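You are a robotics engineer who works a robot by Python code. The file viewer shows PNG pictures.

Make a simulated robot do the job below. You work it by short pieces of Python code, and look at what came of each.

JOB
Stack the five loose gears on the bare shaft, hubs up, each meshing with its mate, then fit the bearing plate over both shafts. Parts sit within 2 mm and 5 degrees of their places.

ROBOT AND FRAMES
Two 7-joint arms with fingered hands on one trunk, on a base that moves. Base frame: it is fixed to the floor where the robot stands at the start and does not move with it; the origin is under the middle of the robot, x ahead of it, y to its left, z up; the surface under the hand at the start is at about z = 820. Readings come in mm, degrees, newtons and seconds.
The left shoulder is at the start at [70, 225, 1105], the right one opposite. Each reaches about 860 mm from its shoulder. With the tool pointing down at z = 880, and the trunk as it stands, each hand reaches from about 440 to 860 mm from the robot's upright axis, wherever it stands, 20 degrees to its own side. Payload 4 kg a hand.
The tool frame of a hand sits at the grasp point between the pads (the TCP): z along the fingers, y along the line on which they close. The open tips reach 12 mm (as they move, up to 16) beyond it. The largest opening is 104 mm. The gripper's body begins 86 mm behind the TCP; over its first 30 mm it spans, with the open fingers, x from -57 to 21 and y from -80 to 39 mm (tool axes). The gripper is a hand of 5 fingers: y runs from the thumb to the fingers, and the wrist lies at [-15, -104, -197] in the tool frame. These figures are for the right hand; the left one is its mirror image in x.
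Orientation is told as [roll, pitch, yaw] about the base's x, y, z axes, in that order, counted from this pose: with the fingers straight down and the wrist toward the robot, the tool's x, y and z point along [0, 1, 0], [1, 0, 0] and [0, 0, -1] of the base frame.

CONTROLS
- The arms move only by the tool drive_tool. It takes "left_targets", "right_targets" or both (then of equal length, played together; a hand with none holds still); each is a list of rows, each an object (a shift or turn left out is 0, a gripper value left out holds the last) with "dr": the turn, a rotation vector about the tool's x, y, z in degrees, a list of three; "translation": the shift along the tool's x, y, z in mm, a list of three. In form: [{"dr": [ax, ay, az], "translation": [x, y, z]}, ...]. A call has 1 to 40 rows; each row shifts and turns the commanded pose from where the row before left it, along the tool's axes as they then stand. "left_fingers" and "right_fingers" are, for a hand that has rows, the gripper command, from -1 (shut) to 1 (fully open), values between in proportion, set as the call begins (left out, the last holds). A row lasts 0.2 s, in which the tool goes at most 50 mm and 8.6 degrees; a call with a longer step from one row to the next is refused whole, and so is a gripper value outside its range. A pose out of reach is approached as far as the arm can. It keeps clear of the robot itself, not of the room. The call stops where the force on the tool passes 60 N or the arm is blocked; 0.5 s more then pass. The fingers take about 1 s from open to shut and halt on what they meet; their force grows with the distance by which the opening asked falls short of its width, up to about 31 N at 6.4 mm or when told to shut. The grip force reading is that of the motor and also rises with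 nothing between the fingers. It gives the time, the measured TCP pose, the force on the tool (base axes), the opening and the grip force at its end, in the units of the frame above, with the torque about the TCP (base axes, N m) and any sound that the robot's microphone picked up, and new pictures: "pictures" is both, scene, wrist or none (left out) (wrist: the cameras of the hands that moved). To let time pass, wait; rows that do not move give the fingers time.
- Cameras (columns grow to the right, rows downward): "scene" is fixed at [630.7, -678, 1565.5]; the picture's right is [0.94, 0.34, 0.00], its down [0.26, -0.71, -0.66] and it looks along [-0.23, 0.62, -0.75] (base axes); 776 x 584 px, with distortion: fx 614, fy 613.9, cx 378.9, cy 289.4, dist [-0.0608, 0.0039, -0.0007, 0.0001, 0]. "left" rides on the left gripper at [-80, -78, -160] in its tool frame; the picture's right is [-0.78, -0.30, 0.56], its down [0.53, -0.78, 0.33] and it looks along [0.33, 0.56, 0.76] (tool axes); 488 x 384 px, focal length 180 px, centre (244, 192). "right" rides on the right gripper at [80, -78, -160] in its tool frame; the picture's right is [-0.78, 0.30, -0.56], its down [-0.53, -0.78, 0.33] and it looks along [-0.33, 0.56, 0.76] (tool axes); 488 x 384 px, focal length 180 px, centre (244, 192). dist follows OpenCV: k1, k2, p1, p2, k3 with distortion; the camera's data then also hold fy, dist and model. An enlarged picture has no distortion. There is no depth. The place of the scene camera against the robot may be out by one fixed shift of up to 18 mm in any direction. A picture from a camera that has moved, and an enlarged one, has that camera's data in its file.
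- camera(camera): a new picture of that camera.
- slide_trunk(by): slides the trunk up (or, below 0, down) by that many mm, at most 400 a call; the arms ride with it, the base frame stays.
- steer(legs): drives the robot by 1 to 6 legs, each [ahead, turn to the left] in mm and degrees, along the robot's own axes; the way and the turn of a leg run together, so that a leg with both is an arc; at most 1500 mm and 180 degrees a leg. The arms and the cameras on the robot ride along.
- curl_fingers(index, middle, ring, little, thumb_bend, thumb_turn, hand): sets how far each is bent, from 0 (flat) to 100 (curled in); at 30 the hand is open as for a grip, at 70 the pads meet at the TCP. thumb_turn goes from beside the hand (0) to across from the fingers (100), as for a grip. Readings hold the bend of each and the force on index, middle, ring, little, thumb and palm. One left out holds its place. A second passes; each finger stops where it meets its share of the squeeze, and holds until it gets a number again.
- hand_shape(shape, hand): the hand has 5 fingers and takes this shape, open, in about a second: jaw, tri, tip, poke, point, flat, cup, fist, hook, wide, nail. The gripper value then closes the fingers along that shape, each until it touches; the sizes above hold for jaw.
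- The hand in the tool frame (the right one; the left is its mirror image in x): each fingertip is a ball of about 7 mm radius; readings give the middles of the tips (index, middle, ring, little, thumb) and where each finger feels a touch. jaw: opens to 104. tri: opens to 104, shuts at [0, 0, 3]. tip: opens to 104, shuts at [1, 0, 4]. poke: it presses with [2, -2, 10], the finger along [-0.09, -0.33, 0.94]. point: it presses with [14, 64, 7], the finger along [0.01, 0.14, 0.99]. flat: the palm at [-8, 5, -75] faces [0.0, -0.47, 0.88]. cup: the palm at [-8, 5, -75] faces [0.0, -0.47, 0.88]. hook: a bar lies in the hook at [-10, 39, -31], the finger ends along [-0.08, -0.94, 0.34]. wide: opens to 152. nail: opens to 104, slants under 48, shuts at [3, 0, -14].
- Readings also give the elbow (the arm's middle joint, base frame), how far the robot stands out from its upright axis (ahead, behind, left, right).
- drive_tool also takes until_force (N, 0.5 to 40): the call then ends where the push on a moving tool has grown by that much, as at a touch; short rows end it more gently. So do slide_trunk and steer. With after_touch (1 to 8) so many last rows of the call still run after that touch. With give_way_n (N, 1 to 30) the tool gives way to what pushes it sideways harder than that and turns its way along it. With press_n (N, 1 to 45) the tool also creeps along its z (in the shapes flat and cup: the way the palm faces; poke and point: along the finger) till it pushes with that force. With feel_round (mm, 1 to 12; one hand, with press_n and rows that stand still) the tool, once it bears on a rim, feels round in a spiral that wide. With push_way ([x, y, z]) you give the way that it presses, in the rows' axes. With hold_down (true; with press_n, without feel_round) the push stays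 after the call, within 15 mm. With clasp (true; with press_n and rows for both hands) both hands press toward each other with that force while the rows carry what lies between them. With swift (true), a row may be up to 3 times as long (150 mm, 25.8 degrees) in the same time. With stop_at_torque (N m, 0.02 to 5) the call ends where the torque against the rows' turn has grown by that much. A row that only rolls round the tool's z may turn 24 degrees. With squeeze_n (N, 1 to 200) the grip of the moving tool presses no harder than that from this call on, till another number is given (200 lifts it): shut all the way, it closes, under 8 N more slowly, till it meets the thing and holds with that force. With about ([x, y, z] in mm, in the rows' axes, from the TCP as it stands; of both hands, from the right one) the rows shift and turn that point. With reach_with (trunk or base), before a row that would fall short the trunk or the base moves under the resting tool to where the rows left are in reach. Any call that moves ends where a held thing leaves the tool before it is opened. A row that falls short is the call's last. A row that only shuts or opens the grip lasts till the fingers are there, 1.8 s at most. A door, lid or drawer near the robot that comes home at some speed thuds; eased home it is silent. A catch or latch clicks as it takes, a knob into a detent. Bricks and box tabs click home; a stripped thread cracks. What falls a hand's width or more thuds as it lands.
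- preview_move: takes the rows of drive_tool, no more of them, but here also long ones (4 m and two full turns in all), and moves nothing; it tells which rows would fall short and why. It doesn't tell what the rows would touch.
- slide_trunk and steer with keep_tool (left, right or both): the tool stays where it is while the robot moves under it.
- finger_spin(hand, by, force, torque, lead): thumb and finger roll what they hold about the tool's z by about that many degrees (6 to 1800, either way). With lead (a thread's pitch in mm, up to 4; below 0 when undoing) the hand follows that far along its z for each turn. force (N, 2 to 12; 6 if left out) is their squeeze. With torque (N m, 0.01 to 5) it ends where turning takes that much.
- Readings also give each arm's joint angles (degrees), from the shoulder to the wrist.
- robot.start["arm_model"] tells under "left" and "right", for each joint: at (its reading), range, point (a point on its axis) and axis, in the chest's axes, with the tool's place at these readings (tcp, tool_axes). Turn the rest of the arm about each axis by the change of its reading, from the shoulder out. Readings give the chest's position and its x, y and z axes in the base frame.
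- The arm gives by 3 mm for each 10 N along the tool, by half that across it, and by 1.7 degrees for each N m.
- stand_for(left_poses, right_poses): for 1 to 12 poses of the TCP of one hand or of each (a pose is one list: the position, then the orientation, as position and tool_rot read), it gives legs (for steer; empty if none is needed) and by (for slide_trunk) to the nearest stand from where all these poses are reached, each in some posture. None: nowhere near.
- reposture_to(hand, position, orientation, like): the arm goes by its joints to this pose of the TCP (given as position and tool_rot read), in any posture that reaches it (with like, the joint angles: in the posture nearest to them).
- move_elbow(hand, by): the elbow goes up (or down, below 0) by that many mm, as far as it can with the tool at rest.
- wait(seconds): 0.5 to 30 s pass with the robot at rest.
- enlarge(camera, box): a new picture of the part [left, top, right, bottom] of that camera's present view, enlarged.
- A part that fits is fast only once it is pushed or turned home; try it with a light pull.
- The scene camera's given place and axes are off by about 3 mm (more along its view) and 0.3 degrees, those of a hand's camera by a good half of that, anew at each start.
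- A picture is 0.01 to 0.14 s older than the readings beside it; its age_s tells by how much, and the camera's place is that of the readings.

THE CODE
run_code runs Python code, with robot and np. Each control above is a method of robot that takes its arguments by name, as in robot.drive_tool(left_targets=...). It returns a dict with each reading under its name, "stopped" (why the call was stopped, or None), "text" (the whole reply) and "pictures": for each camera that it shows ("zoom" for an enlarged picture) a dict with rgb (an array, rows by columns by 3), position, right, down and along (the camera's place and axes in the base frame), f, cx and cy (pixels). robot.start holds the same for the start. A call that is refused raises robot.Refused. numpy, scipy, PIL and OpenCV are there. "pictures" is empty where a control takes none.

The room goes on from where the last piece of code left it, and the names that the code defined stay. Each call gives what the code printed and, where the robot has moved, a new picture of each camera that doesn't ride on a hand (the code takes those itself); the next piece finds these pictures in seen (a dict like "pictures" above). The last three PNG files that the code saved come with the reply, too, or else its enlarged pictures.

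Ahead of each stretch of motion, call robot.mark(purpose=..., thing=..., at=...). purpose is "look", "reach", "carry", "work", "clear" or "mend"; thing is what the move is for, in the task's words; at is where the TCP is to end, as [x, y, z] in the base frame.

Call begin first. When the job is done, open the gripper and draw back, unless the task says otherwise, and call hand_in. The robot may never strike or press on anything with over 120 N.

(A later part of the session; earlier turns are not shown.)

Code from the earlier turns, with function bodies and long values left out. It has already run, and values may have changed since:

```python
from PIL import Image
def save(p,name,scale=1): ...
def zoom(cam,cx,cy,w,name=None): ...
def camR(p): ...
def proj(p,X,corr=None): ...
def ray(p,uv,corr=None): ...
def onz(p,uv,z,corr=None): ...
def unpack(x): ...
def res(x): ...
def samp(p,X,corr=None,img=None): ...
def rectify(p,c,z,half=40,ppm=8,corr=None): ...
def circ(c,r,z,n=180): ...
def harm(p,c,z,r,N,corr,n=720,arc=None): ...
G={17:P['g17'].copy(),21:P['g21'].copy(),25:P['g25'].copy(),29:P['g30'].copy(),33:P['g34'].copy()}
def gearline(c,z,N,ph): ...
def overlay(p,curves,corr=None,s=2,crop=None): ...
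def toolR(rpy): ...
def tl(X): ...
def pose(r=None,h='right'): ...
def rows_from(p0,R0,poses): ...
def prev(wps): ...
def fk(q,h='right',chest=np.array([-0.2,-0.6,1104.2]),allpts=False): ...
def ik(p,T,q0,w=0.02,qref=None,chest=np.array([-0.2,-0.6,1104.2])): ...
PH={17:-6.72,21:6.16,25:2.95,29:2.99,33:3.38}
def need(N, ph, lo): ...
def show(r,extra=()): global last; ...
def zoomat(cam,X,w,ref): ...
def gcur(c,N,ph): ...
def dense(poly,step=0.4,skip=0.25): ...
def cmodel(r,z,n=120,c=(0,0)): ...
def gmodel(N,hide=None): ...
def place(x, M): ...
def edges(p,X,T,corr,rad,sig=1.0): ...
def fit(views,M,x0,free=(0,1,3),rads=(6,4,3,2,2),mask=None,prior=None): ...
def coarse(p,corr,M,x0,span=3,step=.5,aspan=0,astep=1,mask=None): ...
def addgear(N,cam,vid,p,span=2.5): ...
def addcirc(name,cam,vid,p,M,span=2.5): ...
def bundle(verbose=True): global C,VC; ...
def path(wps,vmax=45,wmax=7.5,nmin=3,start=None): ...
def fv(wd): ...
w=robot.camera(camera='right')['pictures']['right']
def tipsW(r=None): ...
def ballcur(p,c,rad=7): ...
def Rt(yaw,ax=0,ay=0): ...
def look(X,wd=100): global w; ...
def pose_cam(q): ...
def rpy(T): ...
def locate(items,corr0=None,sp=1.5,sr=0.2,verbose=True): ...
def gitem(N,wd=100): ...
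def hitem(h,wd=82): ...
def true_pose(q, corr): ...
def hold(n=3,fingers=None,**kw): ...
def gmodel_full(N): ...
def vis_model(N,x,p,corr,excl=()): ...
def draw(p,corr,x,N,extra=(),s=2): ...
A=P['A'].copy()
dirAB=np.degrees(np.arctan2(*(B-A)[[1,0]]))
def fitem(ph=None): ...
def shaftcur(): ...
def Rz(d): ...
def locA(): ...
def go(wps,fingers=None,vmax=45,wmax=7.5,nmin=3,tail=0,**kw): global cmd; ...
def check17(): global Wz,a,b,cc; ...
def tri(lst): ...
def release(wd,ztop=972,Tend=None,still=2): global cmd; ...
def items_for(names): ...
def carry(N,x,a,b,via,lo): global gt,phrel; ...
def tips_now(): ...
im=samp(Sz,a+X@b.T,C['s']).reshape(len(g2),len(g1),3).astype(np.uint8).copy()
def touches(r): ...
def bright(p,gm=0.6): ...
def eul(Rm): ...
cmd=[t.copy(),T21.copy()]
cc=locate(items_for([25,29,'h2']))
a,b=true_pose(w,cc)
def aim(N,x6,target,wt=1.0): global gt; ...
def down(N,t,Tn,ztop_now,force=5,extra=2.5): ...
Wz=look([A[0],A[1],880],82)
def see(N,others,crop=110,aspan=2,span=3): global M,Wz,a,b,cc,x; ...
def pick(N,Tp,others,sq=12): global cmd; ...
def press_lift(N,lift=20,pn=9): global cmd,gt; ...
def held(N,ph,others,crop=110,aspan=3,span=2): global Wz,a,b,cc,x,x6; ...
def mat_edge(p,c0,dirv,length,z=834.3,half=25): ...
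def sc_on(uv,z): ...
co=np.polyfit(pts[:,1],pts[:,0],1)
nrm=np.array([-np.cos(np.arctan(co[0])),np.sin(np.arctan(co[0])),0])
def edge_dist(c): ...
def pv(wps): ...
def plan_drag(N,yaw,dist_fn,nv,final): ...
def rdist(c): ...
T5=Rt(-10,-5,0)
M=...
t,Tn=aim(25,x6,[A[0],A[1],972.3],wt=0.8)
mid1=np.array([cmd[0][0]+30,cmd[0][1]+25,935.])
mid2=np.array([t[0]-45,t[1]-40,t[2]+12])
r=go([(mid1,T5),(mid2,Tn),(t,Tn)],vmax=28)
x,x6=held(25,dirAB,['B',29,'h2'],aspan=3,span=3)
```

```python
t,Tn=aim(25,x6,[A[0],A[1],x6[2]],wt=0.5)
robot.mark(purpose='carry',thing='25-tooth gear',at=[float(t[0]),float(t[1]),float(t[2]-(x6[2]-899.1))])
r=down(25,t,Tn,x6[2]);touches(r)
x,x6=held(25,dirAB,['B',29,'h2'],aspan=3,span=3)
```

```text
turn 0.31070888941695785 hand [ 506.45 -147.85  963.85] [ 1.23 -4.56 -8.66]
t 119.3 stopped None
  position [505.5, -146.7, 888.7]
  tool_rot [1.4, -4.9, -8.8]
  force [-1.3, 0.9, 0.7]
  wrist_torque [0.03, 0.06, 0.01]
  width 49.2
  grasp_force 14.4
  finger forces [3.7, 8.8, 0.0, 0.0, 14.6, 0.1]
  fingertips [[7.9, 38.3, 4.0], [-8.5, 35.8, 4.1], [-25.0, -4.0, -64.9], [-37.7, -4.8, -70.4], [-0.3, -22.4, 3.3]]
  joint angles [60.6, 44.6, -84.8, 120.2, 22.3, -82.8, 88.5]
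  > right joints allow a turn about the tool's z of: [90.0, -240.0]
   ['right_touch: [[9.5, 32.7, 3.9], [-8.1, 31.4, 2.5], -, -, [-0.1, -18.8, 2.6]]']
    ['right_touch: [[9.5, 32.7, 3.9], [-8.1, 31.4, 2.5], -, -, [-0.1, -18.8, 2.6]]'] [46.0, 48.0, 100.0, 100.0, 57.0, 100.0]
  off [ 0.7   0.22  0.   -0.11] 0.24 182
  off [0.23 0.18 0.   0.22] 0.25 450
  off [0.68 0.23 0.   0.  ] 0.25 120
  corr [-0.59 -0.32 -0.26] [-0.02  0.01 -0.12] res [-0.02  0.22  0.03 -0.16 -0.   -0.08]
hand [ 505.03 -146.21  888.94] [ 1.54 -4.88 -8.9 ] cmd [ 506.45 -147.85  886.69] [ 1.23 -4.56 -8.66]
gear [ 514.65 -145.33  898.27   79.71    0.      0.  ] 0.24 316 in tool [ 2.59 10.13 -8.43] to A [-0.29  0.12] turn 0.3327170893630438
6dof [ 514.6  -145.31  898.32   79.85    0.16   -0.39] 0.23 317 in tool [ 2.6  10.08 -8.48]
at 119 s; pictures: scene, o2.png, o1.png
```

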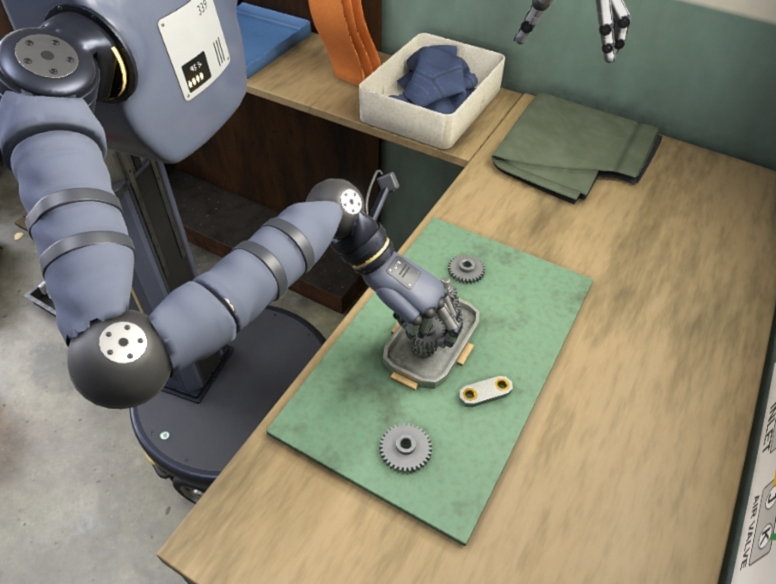

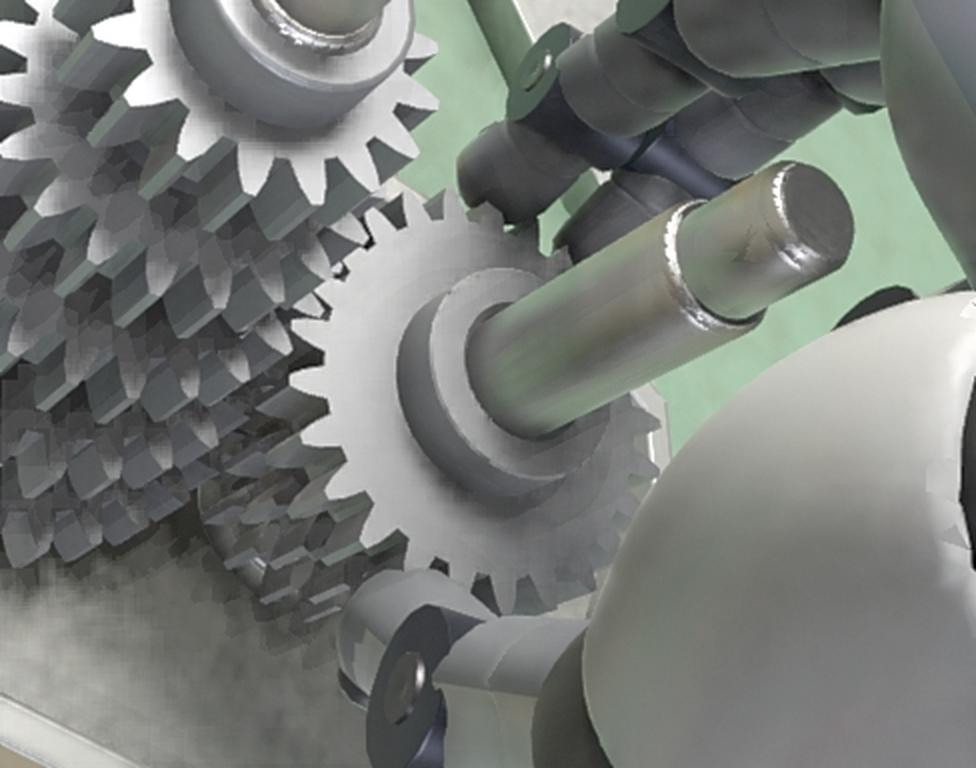

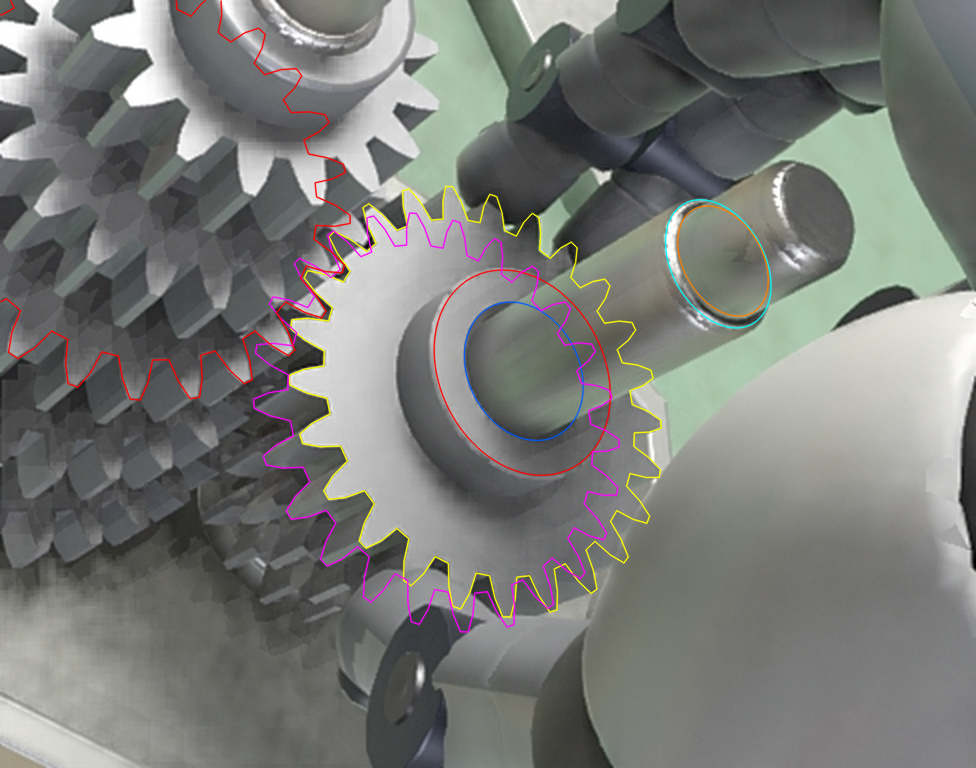

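```python
robot.mark(purpose='clear',thing='25-tooth gear',at=[float(cmd[0][0]),float(cmd[0][1]),968.])
T=Rt(-10,0.5,0);off=T@np.array([1.8,1.5,0])
p0=np.r_[(G[29]-off)[:2]-[-0.4,1.2],868]
print(pv([(np.r_[cmd[0][:2],968],cmd[1]),([522,-70,974],T),([527,0,945],T),(p0,T),(np.r_[p0[:2],845],T),([447,52,845],T),([447,52,842],Rt(-10,-5,0)),([447,52,900],Rt(-10,-5,0)),([480,-50,980],Rt(-10,-5,0))]))
r=release(70,ztop=968)
zz=look(np.array([A[0],A[1]+20,900]),130);save(bright(zz,.7),'o2.png',2)
```

```text
every row is in reach
t 121.7 stopped None
  position [503.7, -145.9, 968.9]
  tool_rot [1.4, -4.9, -8.8]
  force [-0.1, -0.3, 0.6]
  wrist_torque [0.01, 0.01, 0.0]
  width 71.1
  grasp_force 0.0
  finger forces [0.1, 0.1, 0.0, 0.1, 0.0, 0.0]
  fingertips [[9.7, 42.7, 4.7], [-8.2, 43.2, 3.7], [-25.4, -6.9, -54.7], [-37.3, -7.9, -61.9], [0.3, -43.4, 3.1]]
  joint angles [68.8, 45.4, -79.0, 125.7, 33.8, -90.6, 85.3]
  > right joints allow a turn about the tool's z of: [90.0, -240.0]
at 122 s; pictures: scene, o2.png
```

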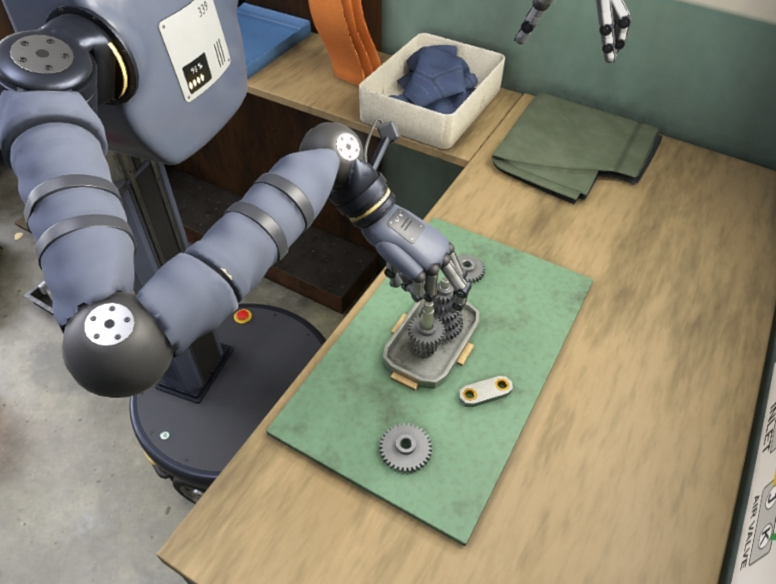

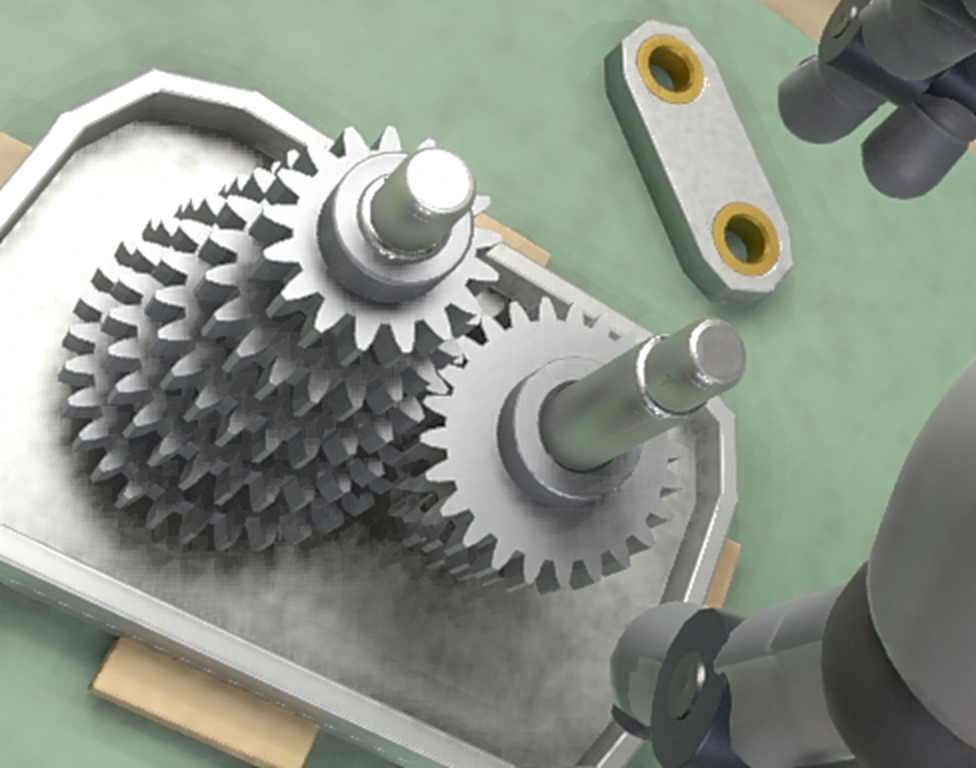

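```python
robot.mark(purpose='reach',thing='29-tooth gear',at=[float(p0[0]),float(p0[1]),845.3])
r=go([([517,-75,974],T),([526,10,940],T),(p0,T)],fingers=fv(71),vmax=38)
x=see(29,['B'],aspan=3)
```

```text
t 124.1 stopped None
  position [527.6, 37.9, 870.2]
  tool_rot [0.0, 0.2, -9.8]
  force [0.3, -0.1, 0.4]
  wrist_torque [0.02, 0.02, 0.02]
  width 72.0
  grasp_force 0.1
  finger forces [0.0, 0.0, 0.1, 0.0, 0.1, 0.0]
  fingertips [[9.7, 42.7, 4.7], [-8.2, 43.2, 3.7], [-25.4, -6.9, -54.7], [-37.3, -7.9, -61.9], [0.7, -44.0, 3.1]]
  joint angles [64.6, 10.5, -87.9, 93.7, 28.1, -90.7, 92.8]
  > right joints allow a turn about the tool's z of: [100.0, -180.0]
   []
hand [527.84  36.83 869.23] [ 0.14  0.21 -9.79] cmd [528.42  35.43 868.  ]
gear [530.52  36.72 851.29   3.12   0.     0.  ] 0.23 446 in tool [ 0.3   2.73 17.94]
at 124 s; pictures: scene, o1.png, w.png
```

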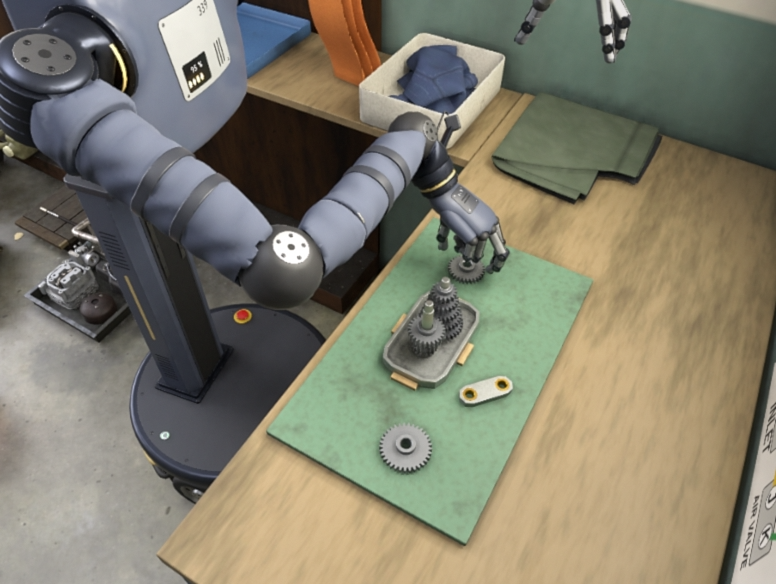

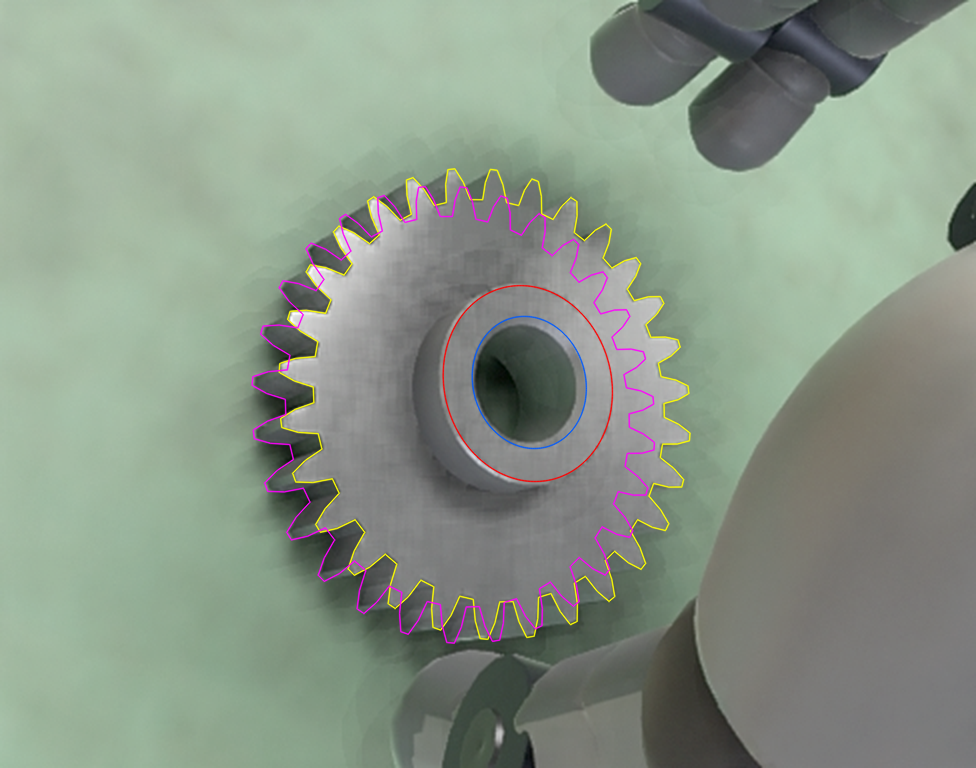

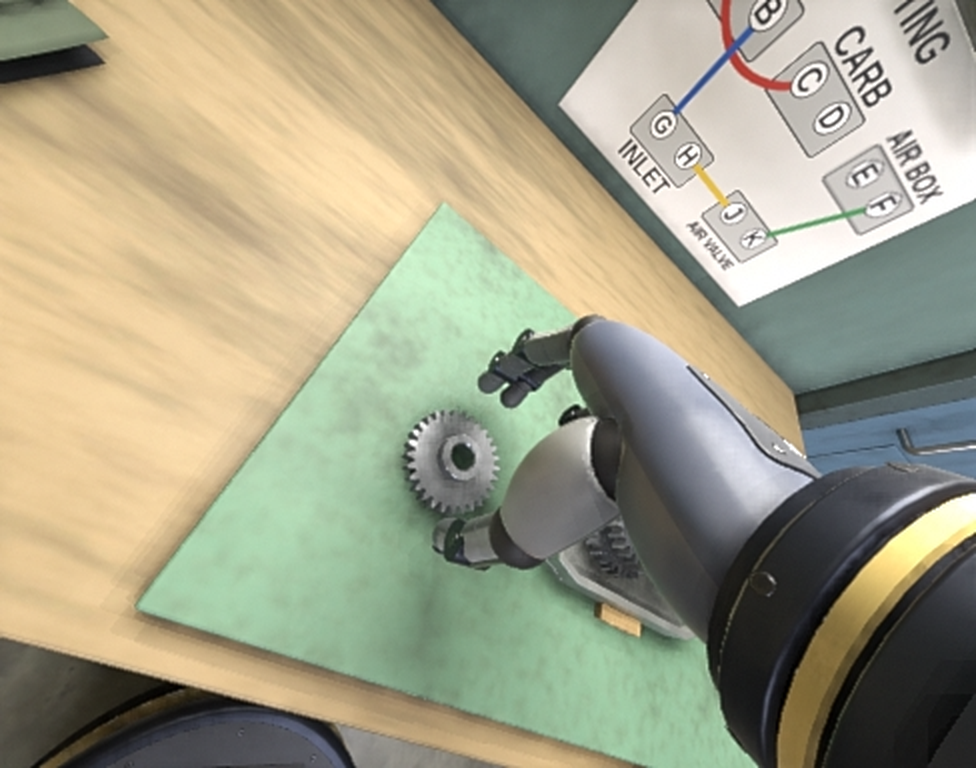

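```python
Wb=bright(Wz,.7)
x4,m,n=fit([(Wb,cc)],M,x,free=(0,1,2,3),rads=(2,2,2));print(x4,m,n,'in tool',b.T@(x4[:3]-a))
d=G[29]-x4[:3];print('hand true',a+d,'e',a+d-cmd[0])
c=plan_drag(29,-10,edge_dist,nrm,27.5);print(c)
ys=np.linspace(-20,110,14);E=np.c_[np.polyval(co,ys),ys,np.full(14,834.3)]
zz=zoomat('right',E[7],200,w)
im=Image.fromarray(zz['rgb']).resize((976,768));dr=ImageDraw.Draw(im)
for u,v in proj(zz,E-d,cc): dr.ellipse([2*u-2,2*v-2,2*u+2,2*v+2],fill='red')
im.save('o1.png')
```

```text
[531.04  35.97 849.71   3.13   0.     0.  ] 0.16883460652479254 444 in tool [-0.36  3.37 19.51]
hand true [526.6   39.01 870.81] e [-1.81  3.58  2.81]
[450.05  52.21 851.29]
Traceback (most recent call last):
  File "code92", line 7, in <module>
    im=Image.fromarray(zz['rgb']).resize((976,768));dr=ImageDraw.Draw(im)
                                                       ^^^^^^^^^
NameError: name 'ImageDraw' is not defined
at 124 s; pictures: 445_zoom.png
```

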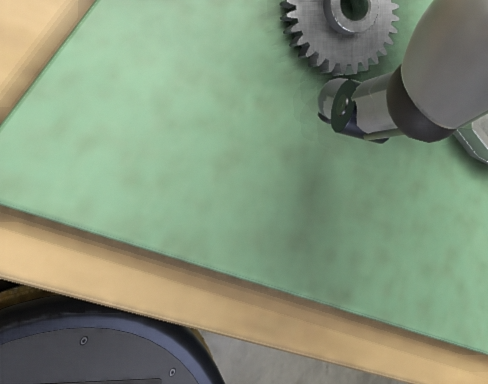

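```python
from PIL import ImageDraw
im=Image.fromarray(zz['rgb']).resize((976,768));dr=ImageDraw.Draw(im)
for u,v in proj(zz,E-[-.9,1.7,1],cc): dr.ellipse([2*u-2,2*v-2,2*u+2,2*v+2],fill='red')
im.save('o2.png')
p1=cmd[0]+T@(np.array([-0.1,3.1,0])-[1.8,2.0,0]);p1[2]=844.3
r=go([(p1+[0,0,7],T),(p1,T)],vmax=8,until_force=3)
x=see(29,[],aspan=3)
x4,m,n=fit([(bright(Wz,.7),cc)],M,x,free=(0,1,2,3),rads=(2,2,2));print(x4,m,n,'in tool',b.T@(x4[:3]-a))
```

```text
t 125.6 stopped None
  position [527.1, 35.2, 847.0]
  tool_rot [0.0, 0.2, -9.8]
  force [-0.2, 0.2, 0.8]
  wrist_torque [-0.01, -0.02, 0.03]
  width 72.0
  grasp_force 0.0
  finger forces [0.1, 0.1, 0.0, 0.0, 0.1, 0.0]
  fingertips [[9.7, 42.7, 4.7], [-8.2, 43.2, 3.7], [-25.4, -6.9, -54.7], [-37.3, -7.9, -61.9], [0.7, -44.0, 3.1]]
  joint angles [62.5, 10.5, -88.9, 91.7, 26.0, -88.2, 93.0]
  > right joints allow a turn about the tool's z of: [90.0, -170.0]
   []
hand [528.23  36.36 845.47] [ 0.09  0.23 -9.74] cmd [529.17  33.37 844.3 ]
gear [529.7   38.84 851.29   3.28   0.     0.  ] 0.27 430 in tool [ 2.7   1.   -5.81]
[530.38  37.85 849.36   3.23   0.     0.  ] 0.14381644920098824 431 in tool [ 1.83  1.85 -3.9 ]
at 126 s; pictures: scene, o2.png, o1.png, w.png
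```

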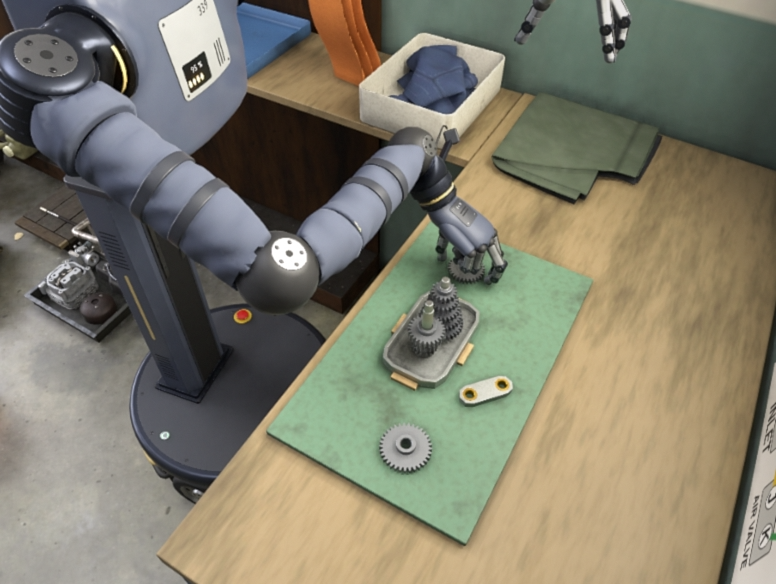

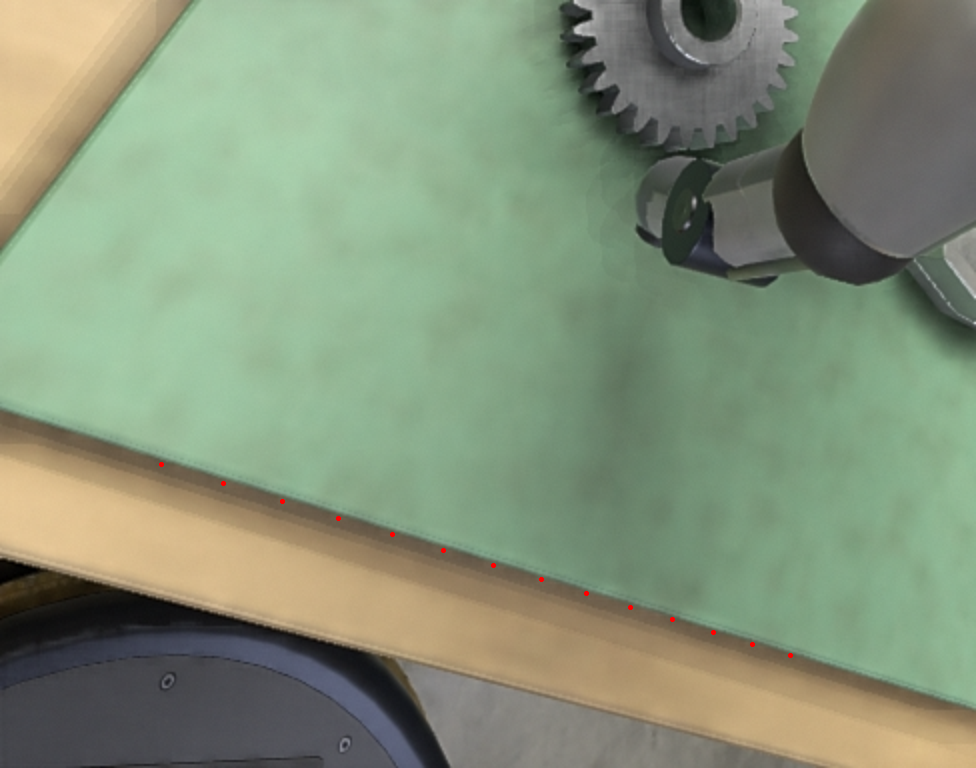

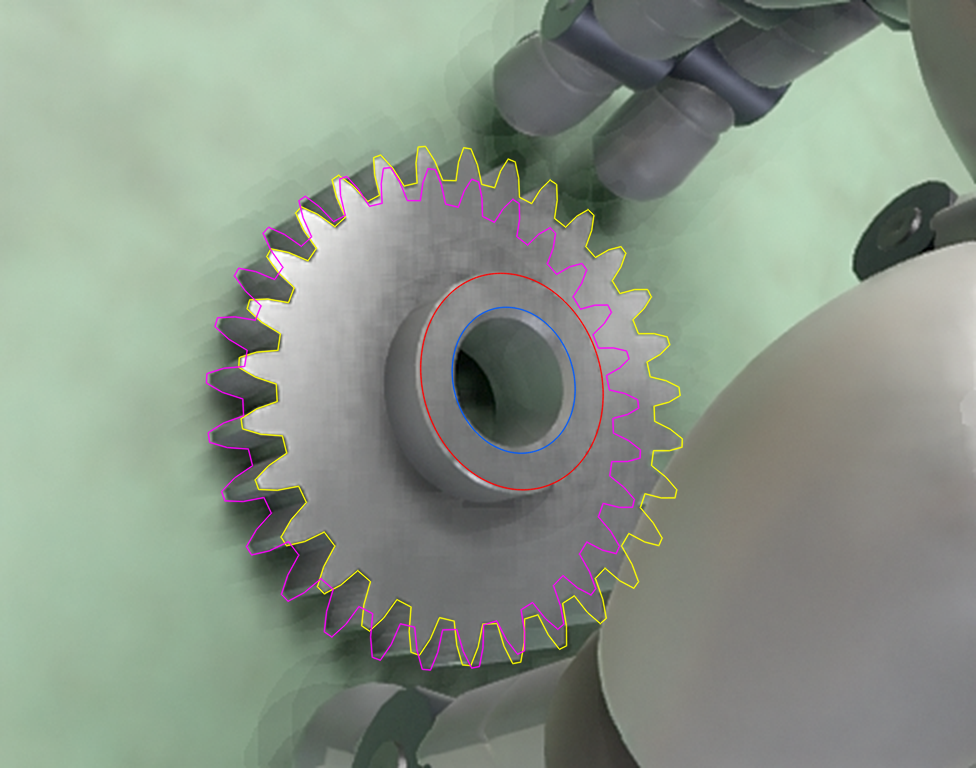

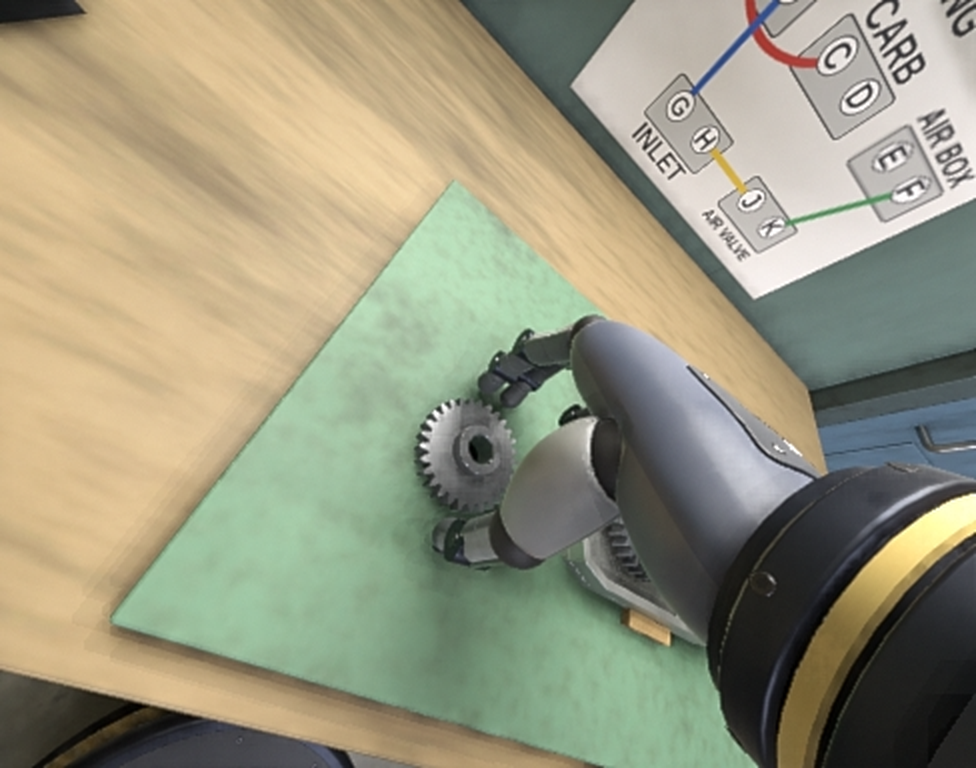

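```python
u=np.r_[nrm[:2],0]
q0=cmd[0].copy();q0[2]=843.3
p2=q0+u*86
robot.mark(purpose='work',thing='29-tooth gear',at=[float(v) for v in p2])
r=go([(q0+u*4,T),(p2,T)],vmax=10)
G[29]=np.r_[(G[29]+u*(86-7.8))[:2],851.29]
def see2(N,others=(),aspan=6.3,span=4):
    global x4
    x=see(N,list(others),aspan=aspan,span=span);Wb=bright(Wz,.7)
    x4,m,n=fit([(Wb,cc)],M,x,free=(0,1,2,3),rads=(3,2,2));print('free',x4,round(m,2),n,'in tool',b.T@(x4[:3]-a),'hand z',a[2]+850.65-x4[2],'edge',edge_dist(x4[:3]),rdist(x4[:3]))
    save(draw(Wb,cc,x4,N),'o1.png');return x4
x=see2(29)
```

```text
t 128.3 stopped None
  position [443.4, 49.2, 843.9]
  tool_rot [0.0, 0.1, -9.8]
  force [1.1, -0.4, 1.3]
  wrist_torque [-0.01, -0.05, -0.02]
  width 70.5
  grasp_force 0.0
  finger forces [1.0, 1.1, 0.0, 0.0, 0.0, 0.0]
  fingertips [[6.8, 41.7, 3.8], [-8.2, 43.2, 3.7], [-25.4, -6.9, -54.7], [-37.3, -7.9, -61.9], [0.7, -44.0, 3.1]]
  joint angles [58.8, 9.3, -92.7, 104.1, 22.3, -99.2, 102.2]
  > right joints allow a turn about the tool's z of: [80.0, -90.0]
   ['right_touch: [[6.6, 37.6, 4.5], [-10.6, 41.3, 9.3], -, -, -]']
hand [442.48  50.98 843.66] [ 0.16  0.08 -9.85] cmd [444.48  48.34 843.3 ]
gear [450.8   50.13 851.29  -2.68   0.     0.  ] 0.24 429 in tool [ 0.61  8.33 -7.64]
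free [451.36  49.39 849.92  -2.71   0.     0.  ] 0.13 434 in tool [-0.03  9.01 -6.27] hand z 844.393808202494 edge 29.281928807741266 404.42402099136797
at 128 s; pictures: scene, w.png, o1.png
```

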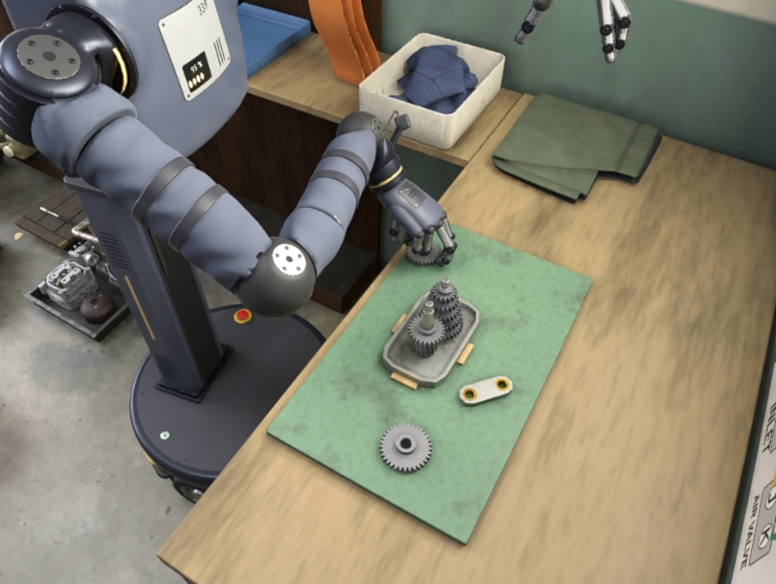

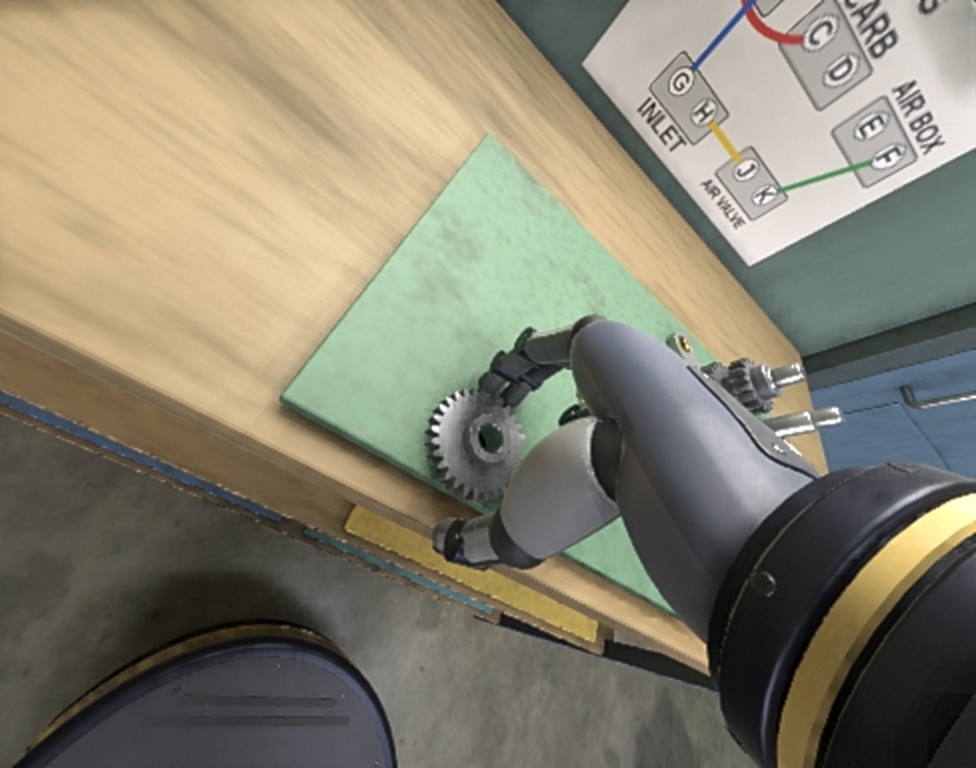

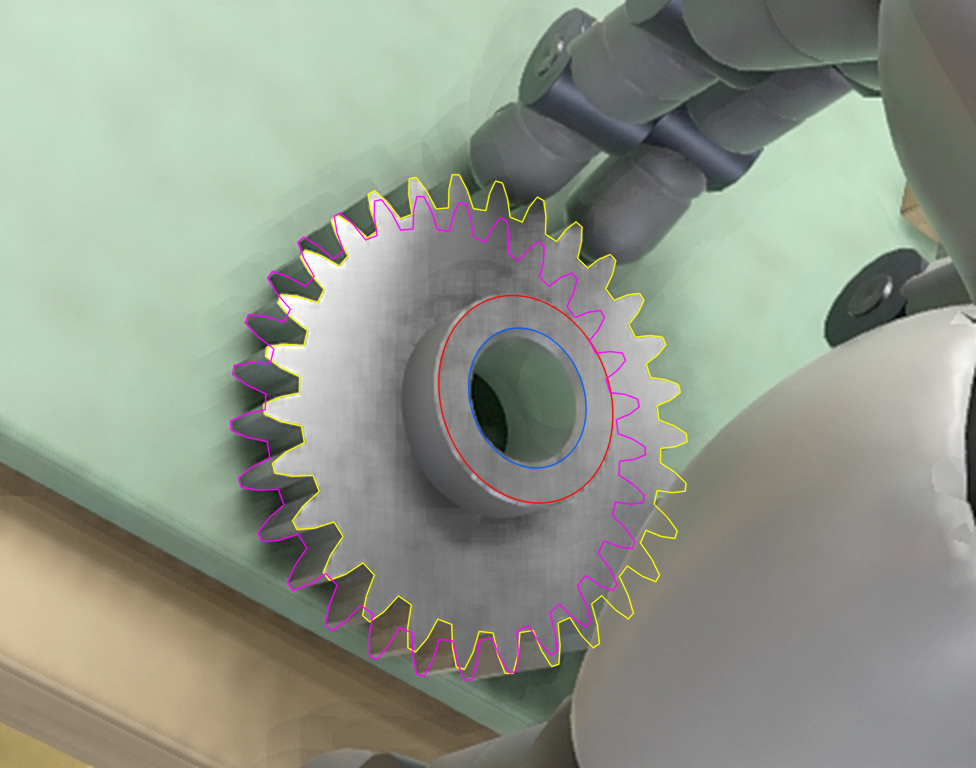

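```python
G[29]=np.r_[x[:2],851.29];PH[29]=x[3]
T5=Rt(-10,-4.3,0)
p3=cmd[0]+u*1.0;p3[2]=840.0
robot.mark(purpose='reach',thing='29-tooth gear',at=[float(v) for v in p3])
r=go([(p3,T5)],vmax=3,wmax=2,nmin=3,until_force=4)
if not r['stopped']:
    r=hold(6,fingers=-1,squeeze_n=8);touches(r)
    r=hold(4,fingers=-1,squeeze_n=16);touches(r)
    gt=np.array([0.3,9.3,-8.8])
    x,x6=held(29,PH[29],[],aspan=5,span=3)
```

```text
t 129.4 stopped None
  position [442.7, 49.8, 840.8]
  tool_rot [0.3, -4.5, -9.8]
  force [0.6, 0.3, 2.3]
  wrist_torque [-0.03, -0.03, -0.02]
  width 70.7
  grasp_force 0.2
  finger forces [0.7, 1.4, 0.0, 0.0, 0.1, 0.0]
  fingertips [[8.9, 42.2, 4.2], [-8.9, 42.4, 4.5], [-25.4, -6.9, -54.7], [-37.3, -7.9, -61.9], [0.7, -44.0, 3.1]]
  joint angles [58.3, 8.5, -95.6, 104.7, 17.1, -100.6, 104.6]
  > right joints allow a turn about the tool's z of: [70.0, -90.0]
   ['right_touch: [[9.2, 35.5, 2.5], [-11.1, 40.9, 8.6], -, -, -]']
t 132.4 stopped None
  position [442.7, 49.6, 840.9]
  tool_rot [0.2, -4.5, -9.8]
  force [2.2, -0.5, 1.1]
  wrist_torque [-0.01, -0.02, -0.02]
  width 57.9
  grasp_force 7.7
  finger forces [4.4, 3.6, 0.0, 0.0, 5.7, 0.0]
  fingertips [[9.3, 40.9, 4.7], [-8.6, 42.3, 4.5], [-25.3, -5.3, -65.0], [-37.3, -6.1, -70.2], [0.6, -30.4, 3.3]]
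  joint angles [58.3, 8.5, -95.6, 104.7, 17.1, -100.7, 104.6]
  > right joints allow a turn about the tool's z of: [70.0, -90.0]
    ['right_touch: [[9.3, 35.4, 4.8], [-9.4, 38.8, 6.8], -, -, [-0.9, -24.4, 5.0]]'] [44.0, 43.0, 100.0, 100.0, 50.0, 100.0]
t 133.3 stopped None
  position [442.9, 49.6, 840.8]
  tool_rot [0.2, -4.5, -9.8]
  force [0.2, -0.9, 0.5]
  wrist_torque [-0.04, -0.02, -0.04]
  width 54.3
  grasp_force 16.6
  finger forces [9.1, 7.4, 0.0, 0.1, 15.8, 0.0]
  fingertips [[9.2, 39.9, 4.1], [-8.9, 41.3, 4.0], [-24.6, -3.8, -65.2], [-37.3, -6.1, -70.2], [0.7, -28.4, 3.0]]
  joint angles [58.3, 8.5, -95.5, 104.6, 17.2, -100.7, 104.5]
  > right joints allow a turn about the tool's z of: [70.0, -90.0]
    ['right_touch: [[8.9, 34.7, 3.8], [-8.7, 37.5, 4.4], -, -, [-0.6, -25.1, 2.7]]'] [46.0, 44.0, 100.0, 100.0, 53.0, 100.0]
hand [441.99  51.03 839.69] [ 0.04 -4.53 -9.89] cmd [443.5   48.52 840.  ] [  0.   -4.3 -10. ]
gear [449.75  48.39 849.19   0.16   0.     0.  ] 0.22 389 in tool [-1.27  8.83 -8.84] to A [  64.62 -193.59] turn 5.405594257872225
6dof [449.23  48.96 850.14   0.16  -0.    -0.02] 0.15 385 in tool [-0.79  8.3  -9.83]
at 133 s; pictures: scene, o2.png, o1.png
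```

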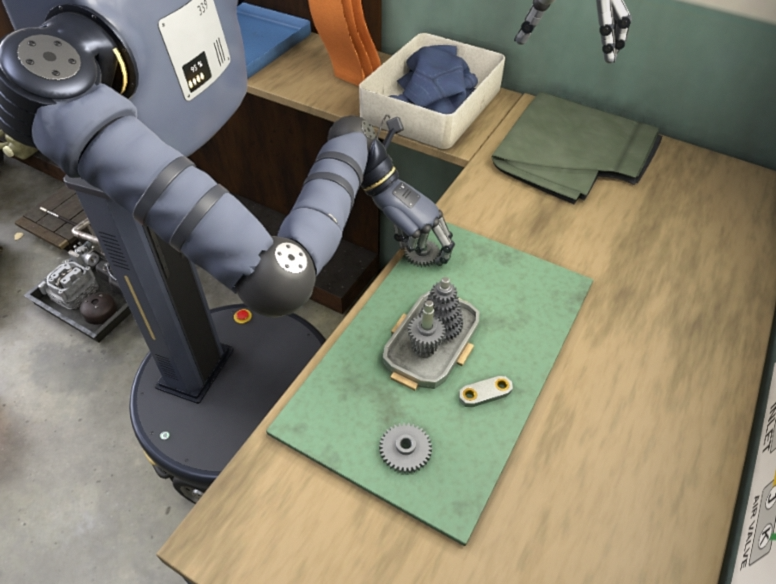

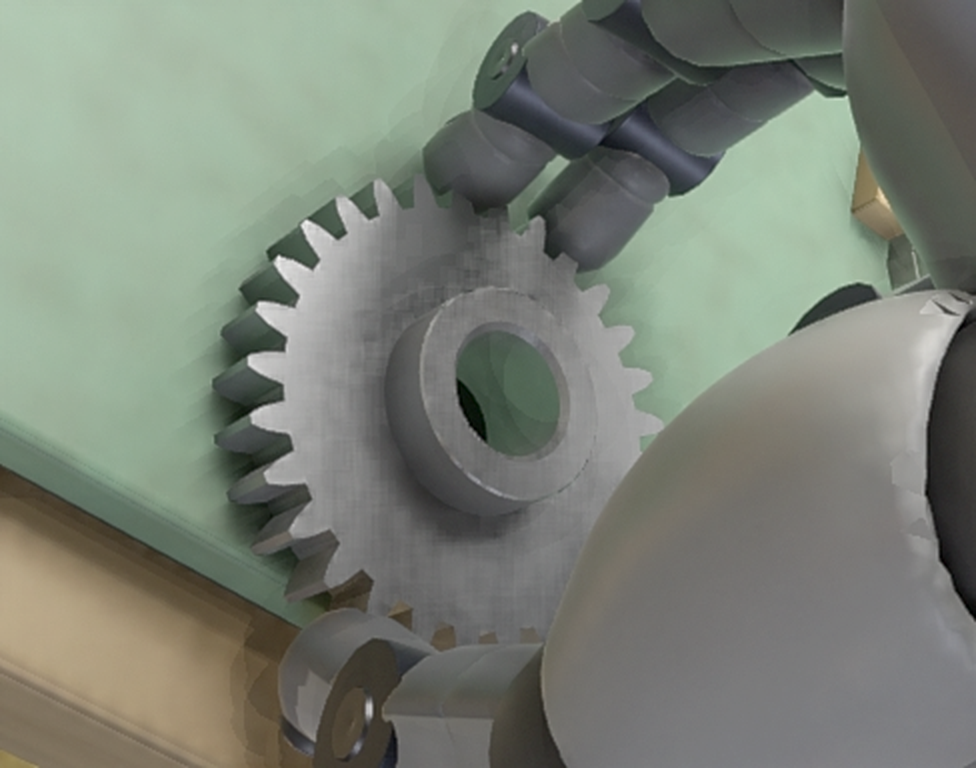

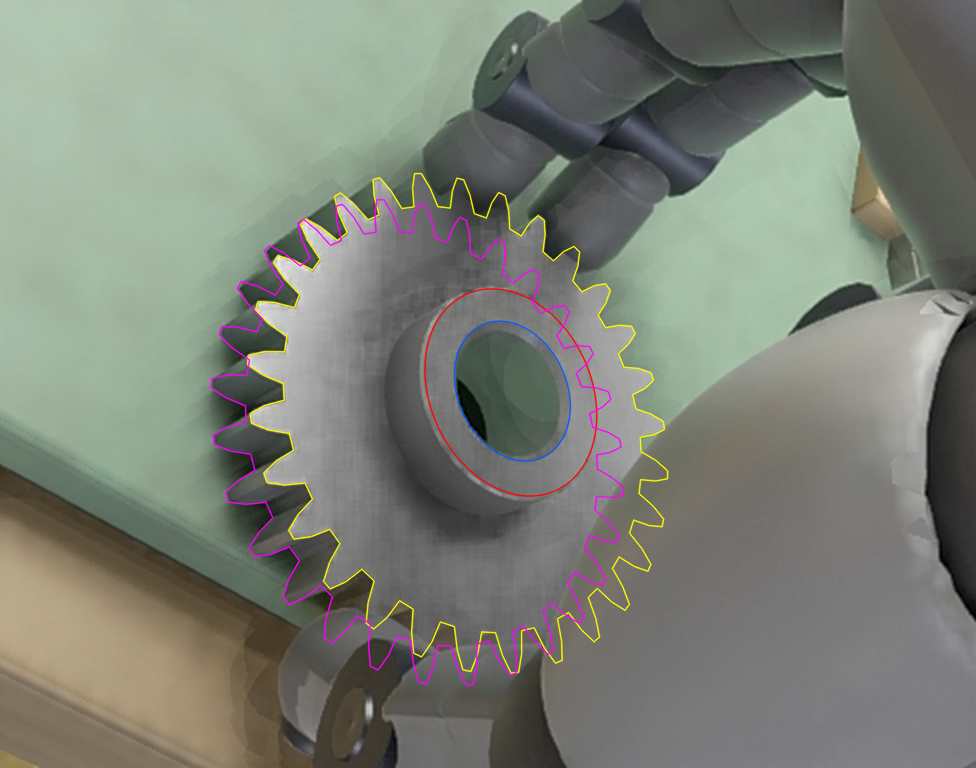

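```python
gt=b.T@(x6[:3]-a)
robot.mark(purpose='carry',thing='29-tooth gear',at=[float(A[0]-8),float(A[1]),906.])
r=go([(cmd[0]+[0,0,24],T5)],vmax=6,nmin=5);touches(r)
x,x6=held(29,x6[3],[],aspan=3,span=3)
```

```text
t 134.6 stopped None
  position [442.3, 48.8, 865.8]
  tool_rot [0.3, -4.4, -9.8]
  force [0.6, 0.3, -2.2]
  wrist_torque [0.02, 0.03, 0.02]
  width 53.6
  grasp_force 16.2
  finger forces [8.3, 6.7, 0.1, 0.0, 16.2, 0.0]
  fingertips [[8.7, 37.7, 3.4], [-8.2, 39.9, 4.1], [-24.6, -3.8, -65.2], [-37.3, -6.1, -70.2], [0.7, -28.4, 3.0]]
  joint angles [60.4, 8.6, -93.8, 107.4, 19.7, -103.4, 103.9]
  > right joints allow a turn about the tool's z of: [70.0, -90.0]
   ['right_touch: [[8.1, 34.3, 3.8], [-8.8, 35.2, 4.5], -, -, [0.3, -25.2, 3.0]]']
    ['right_touch: [[8.1, 34.3, 3.8], [-8.8, 35.2, 4.5], -, -, [0.3, -25.2, 3.0]]'] [46.0, 45.0, 100.0, 100.0, 53.0, 100.0]
hand [442.19  50.31 864.  ] [ 0.15 -4.38 -9.8 ] cmd [443.5   48.52 864.  ] [  0.   -4.3 -10. ]
gear [448.85  47.83 874.43  -0.06   0.     0.  ] 0.26 361 in tool [-1.28  7.75 -9.87] to A [  65.52 -193.04] turn 5.617965860734629
6dof [448.94  47.61 873.87   0.51   1.96  -0.72] 0.11 378 in tool [-1.49  7.84 -9.29]
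at 135 s; pictures: scene, o2.png, o1.png
```

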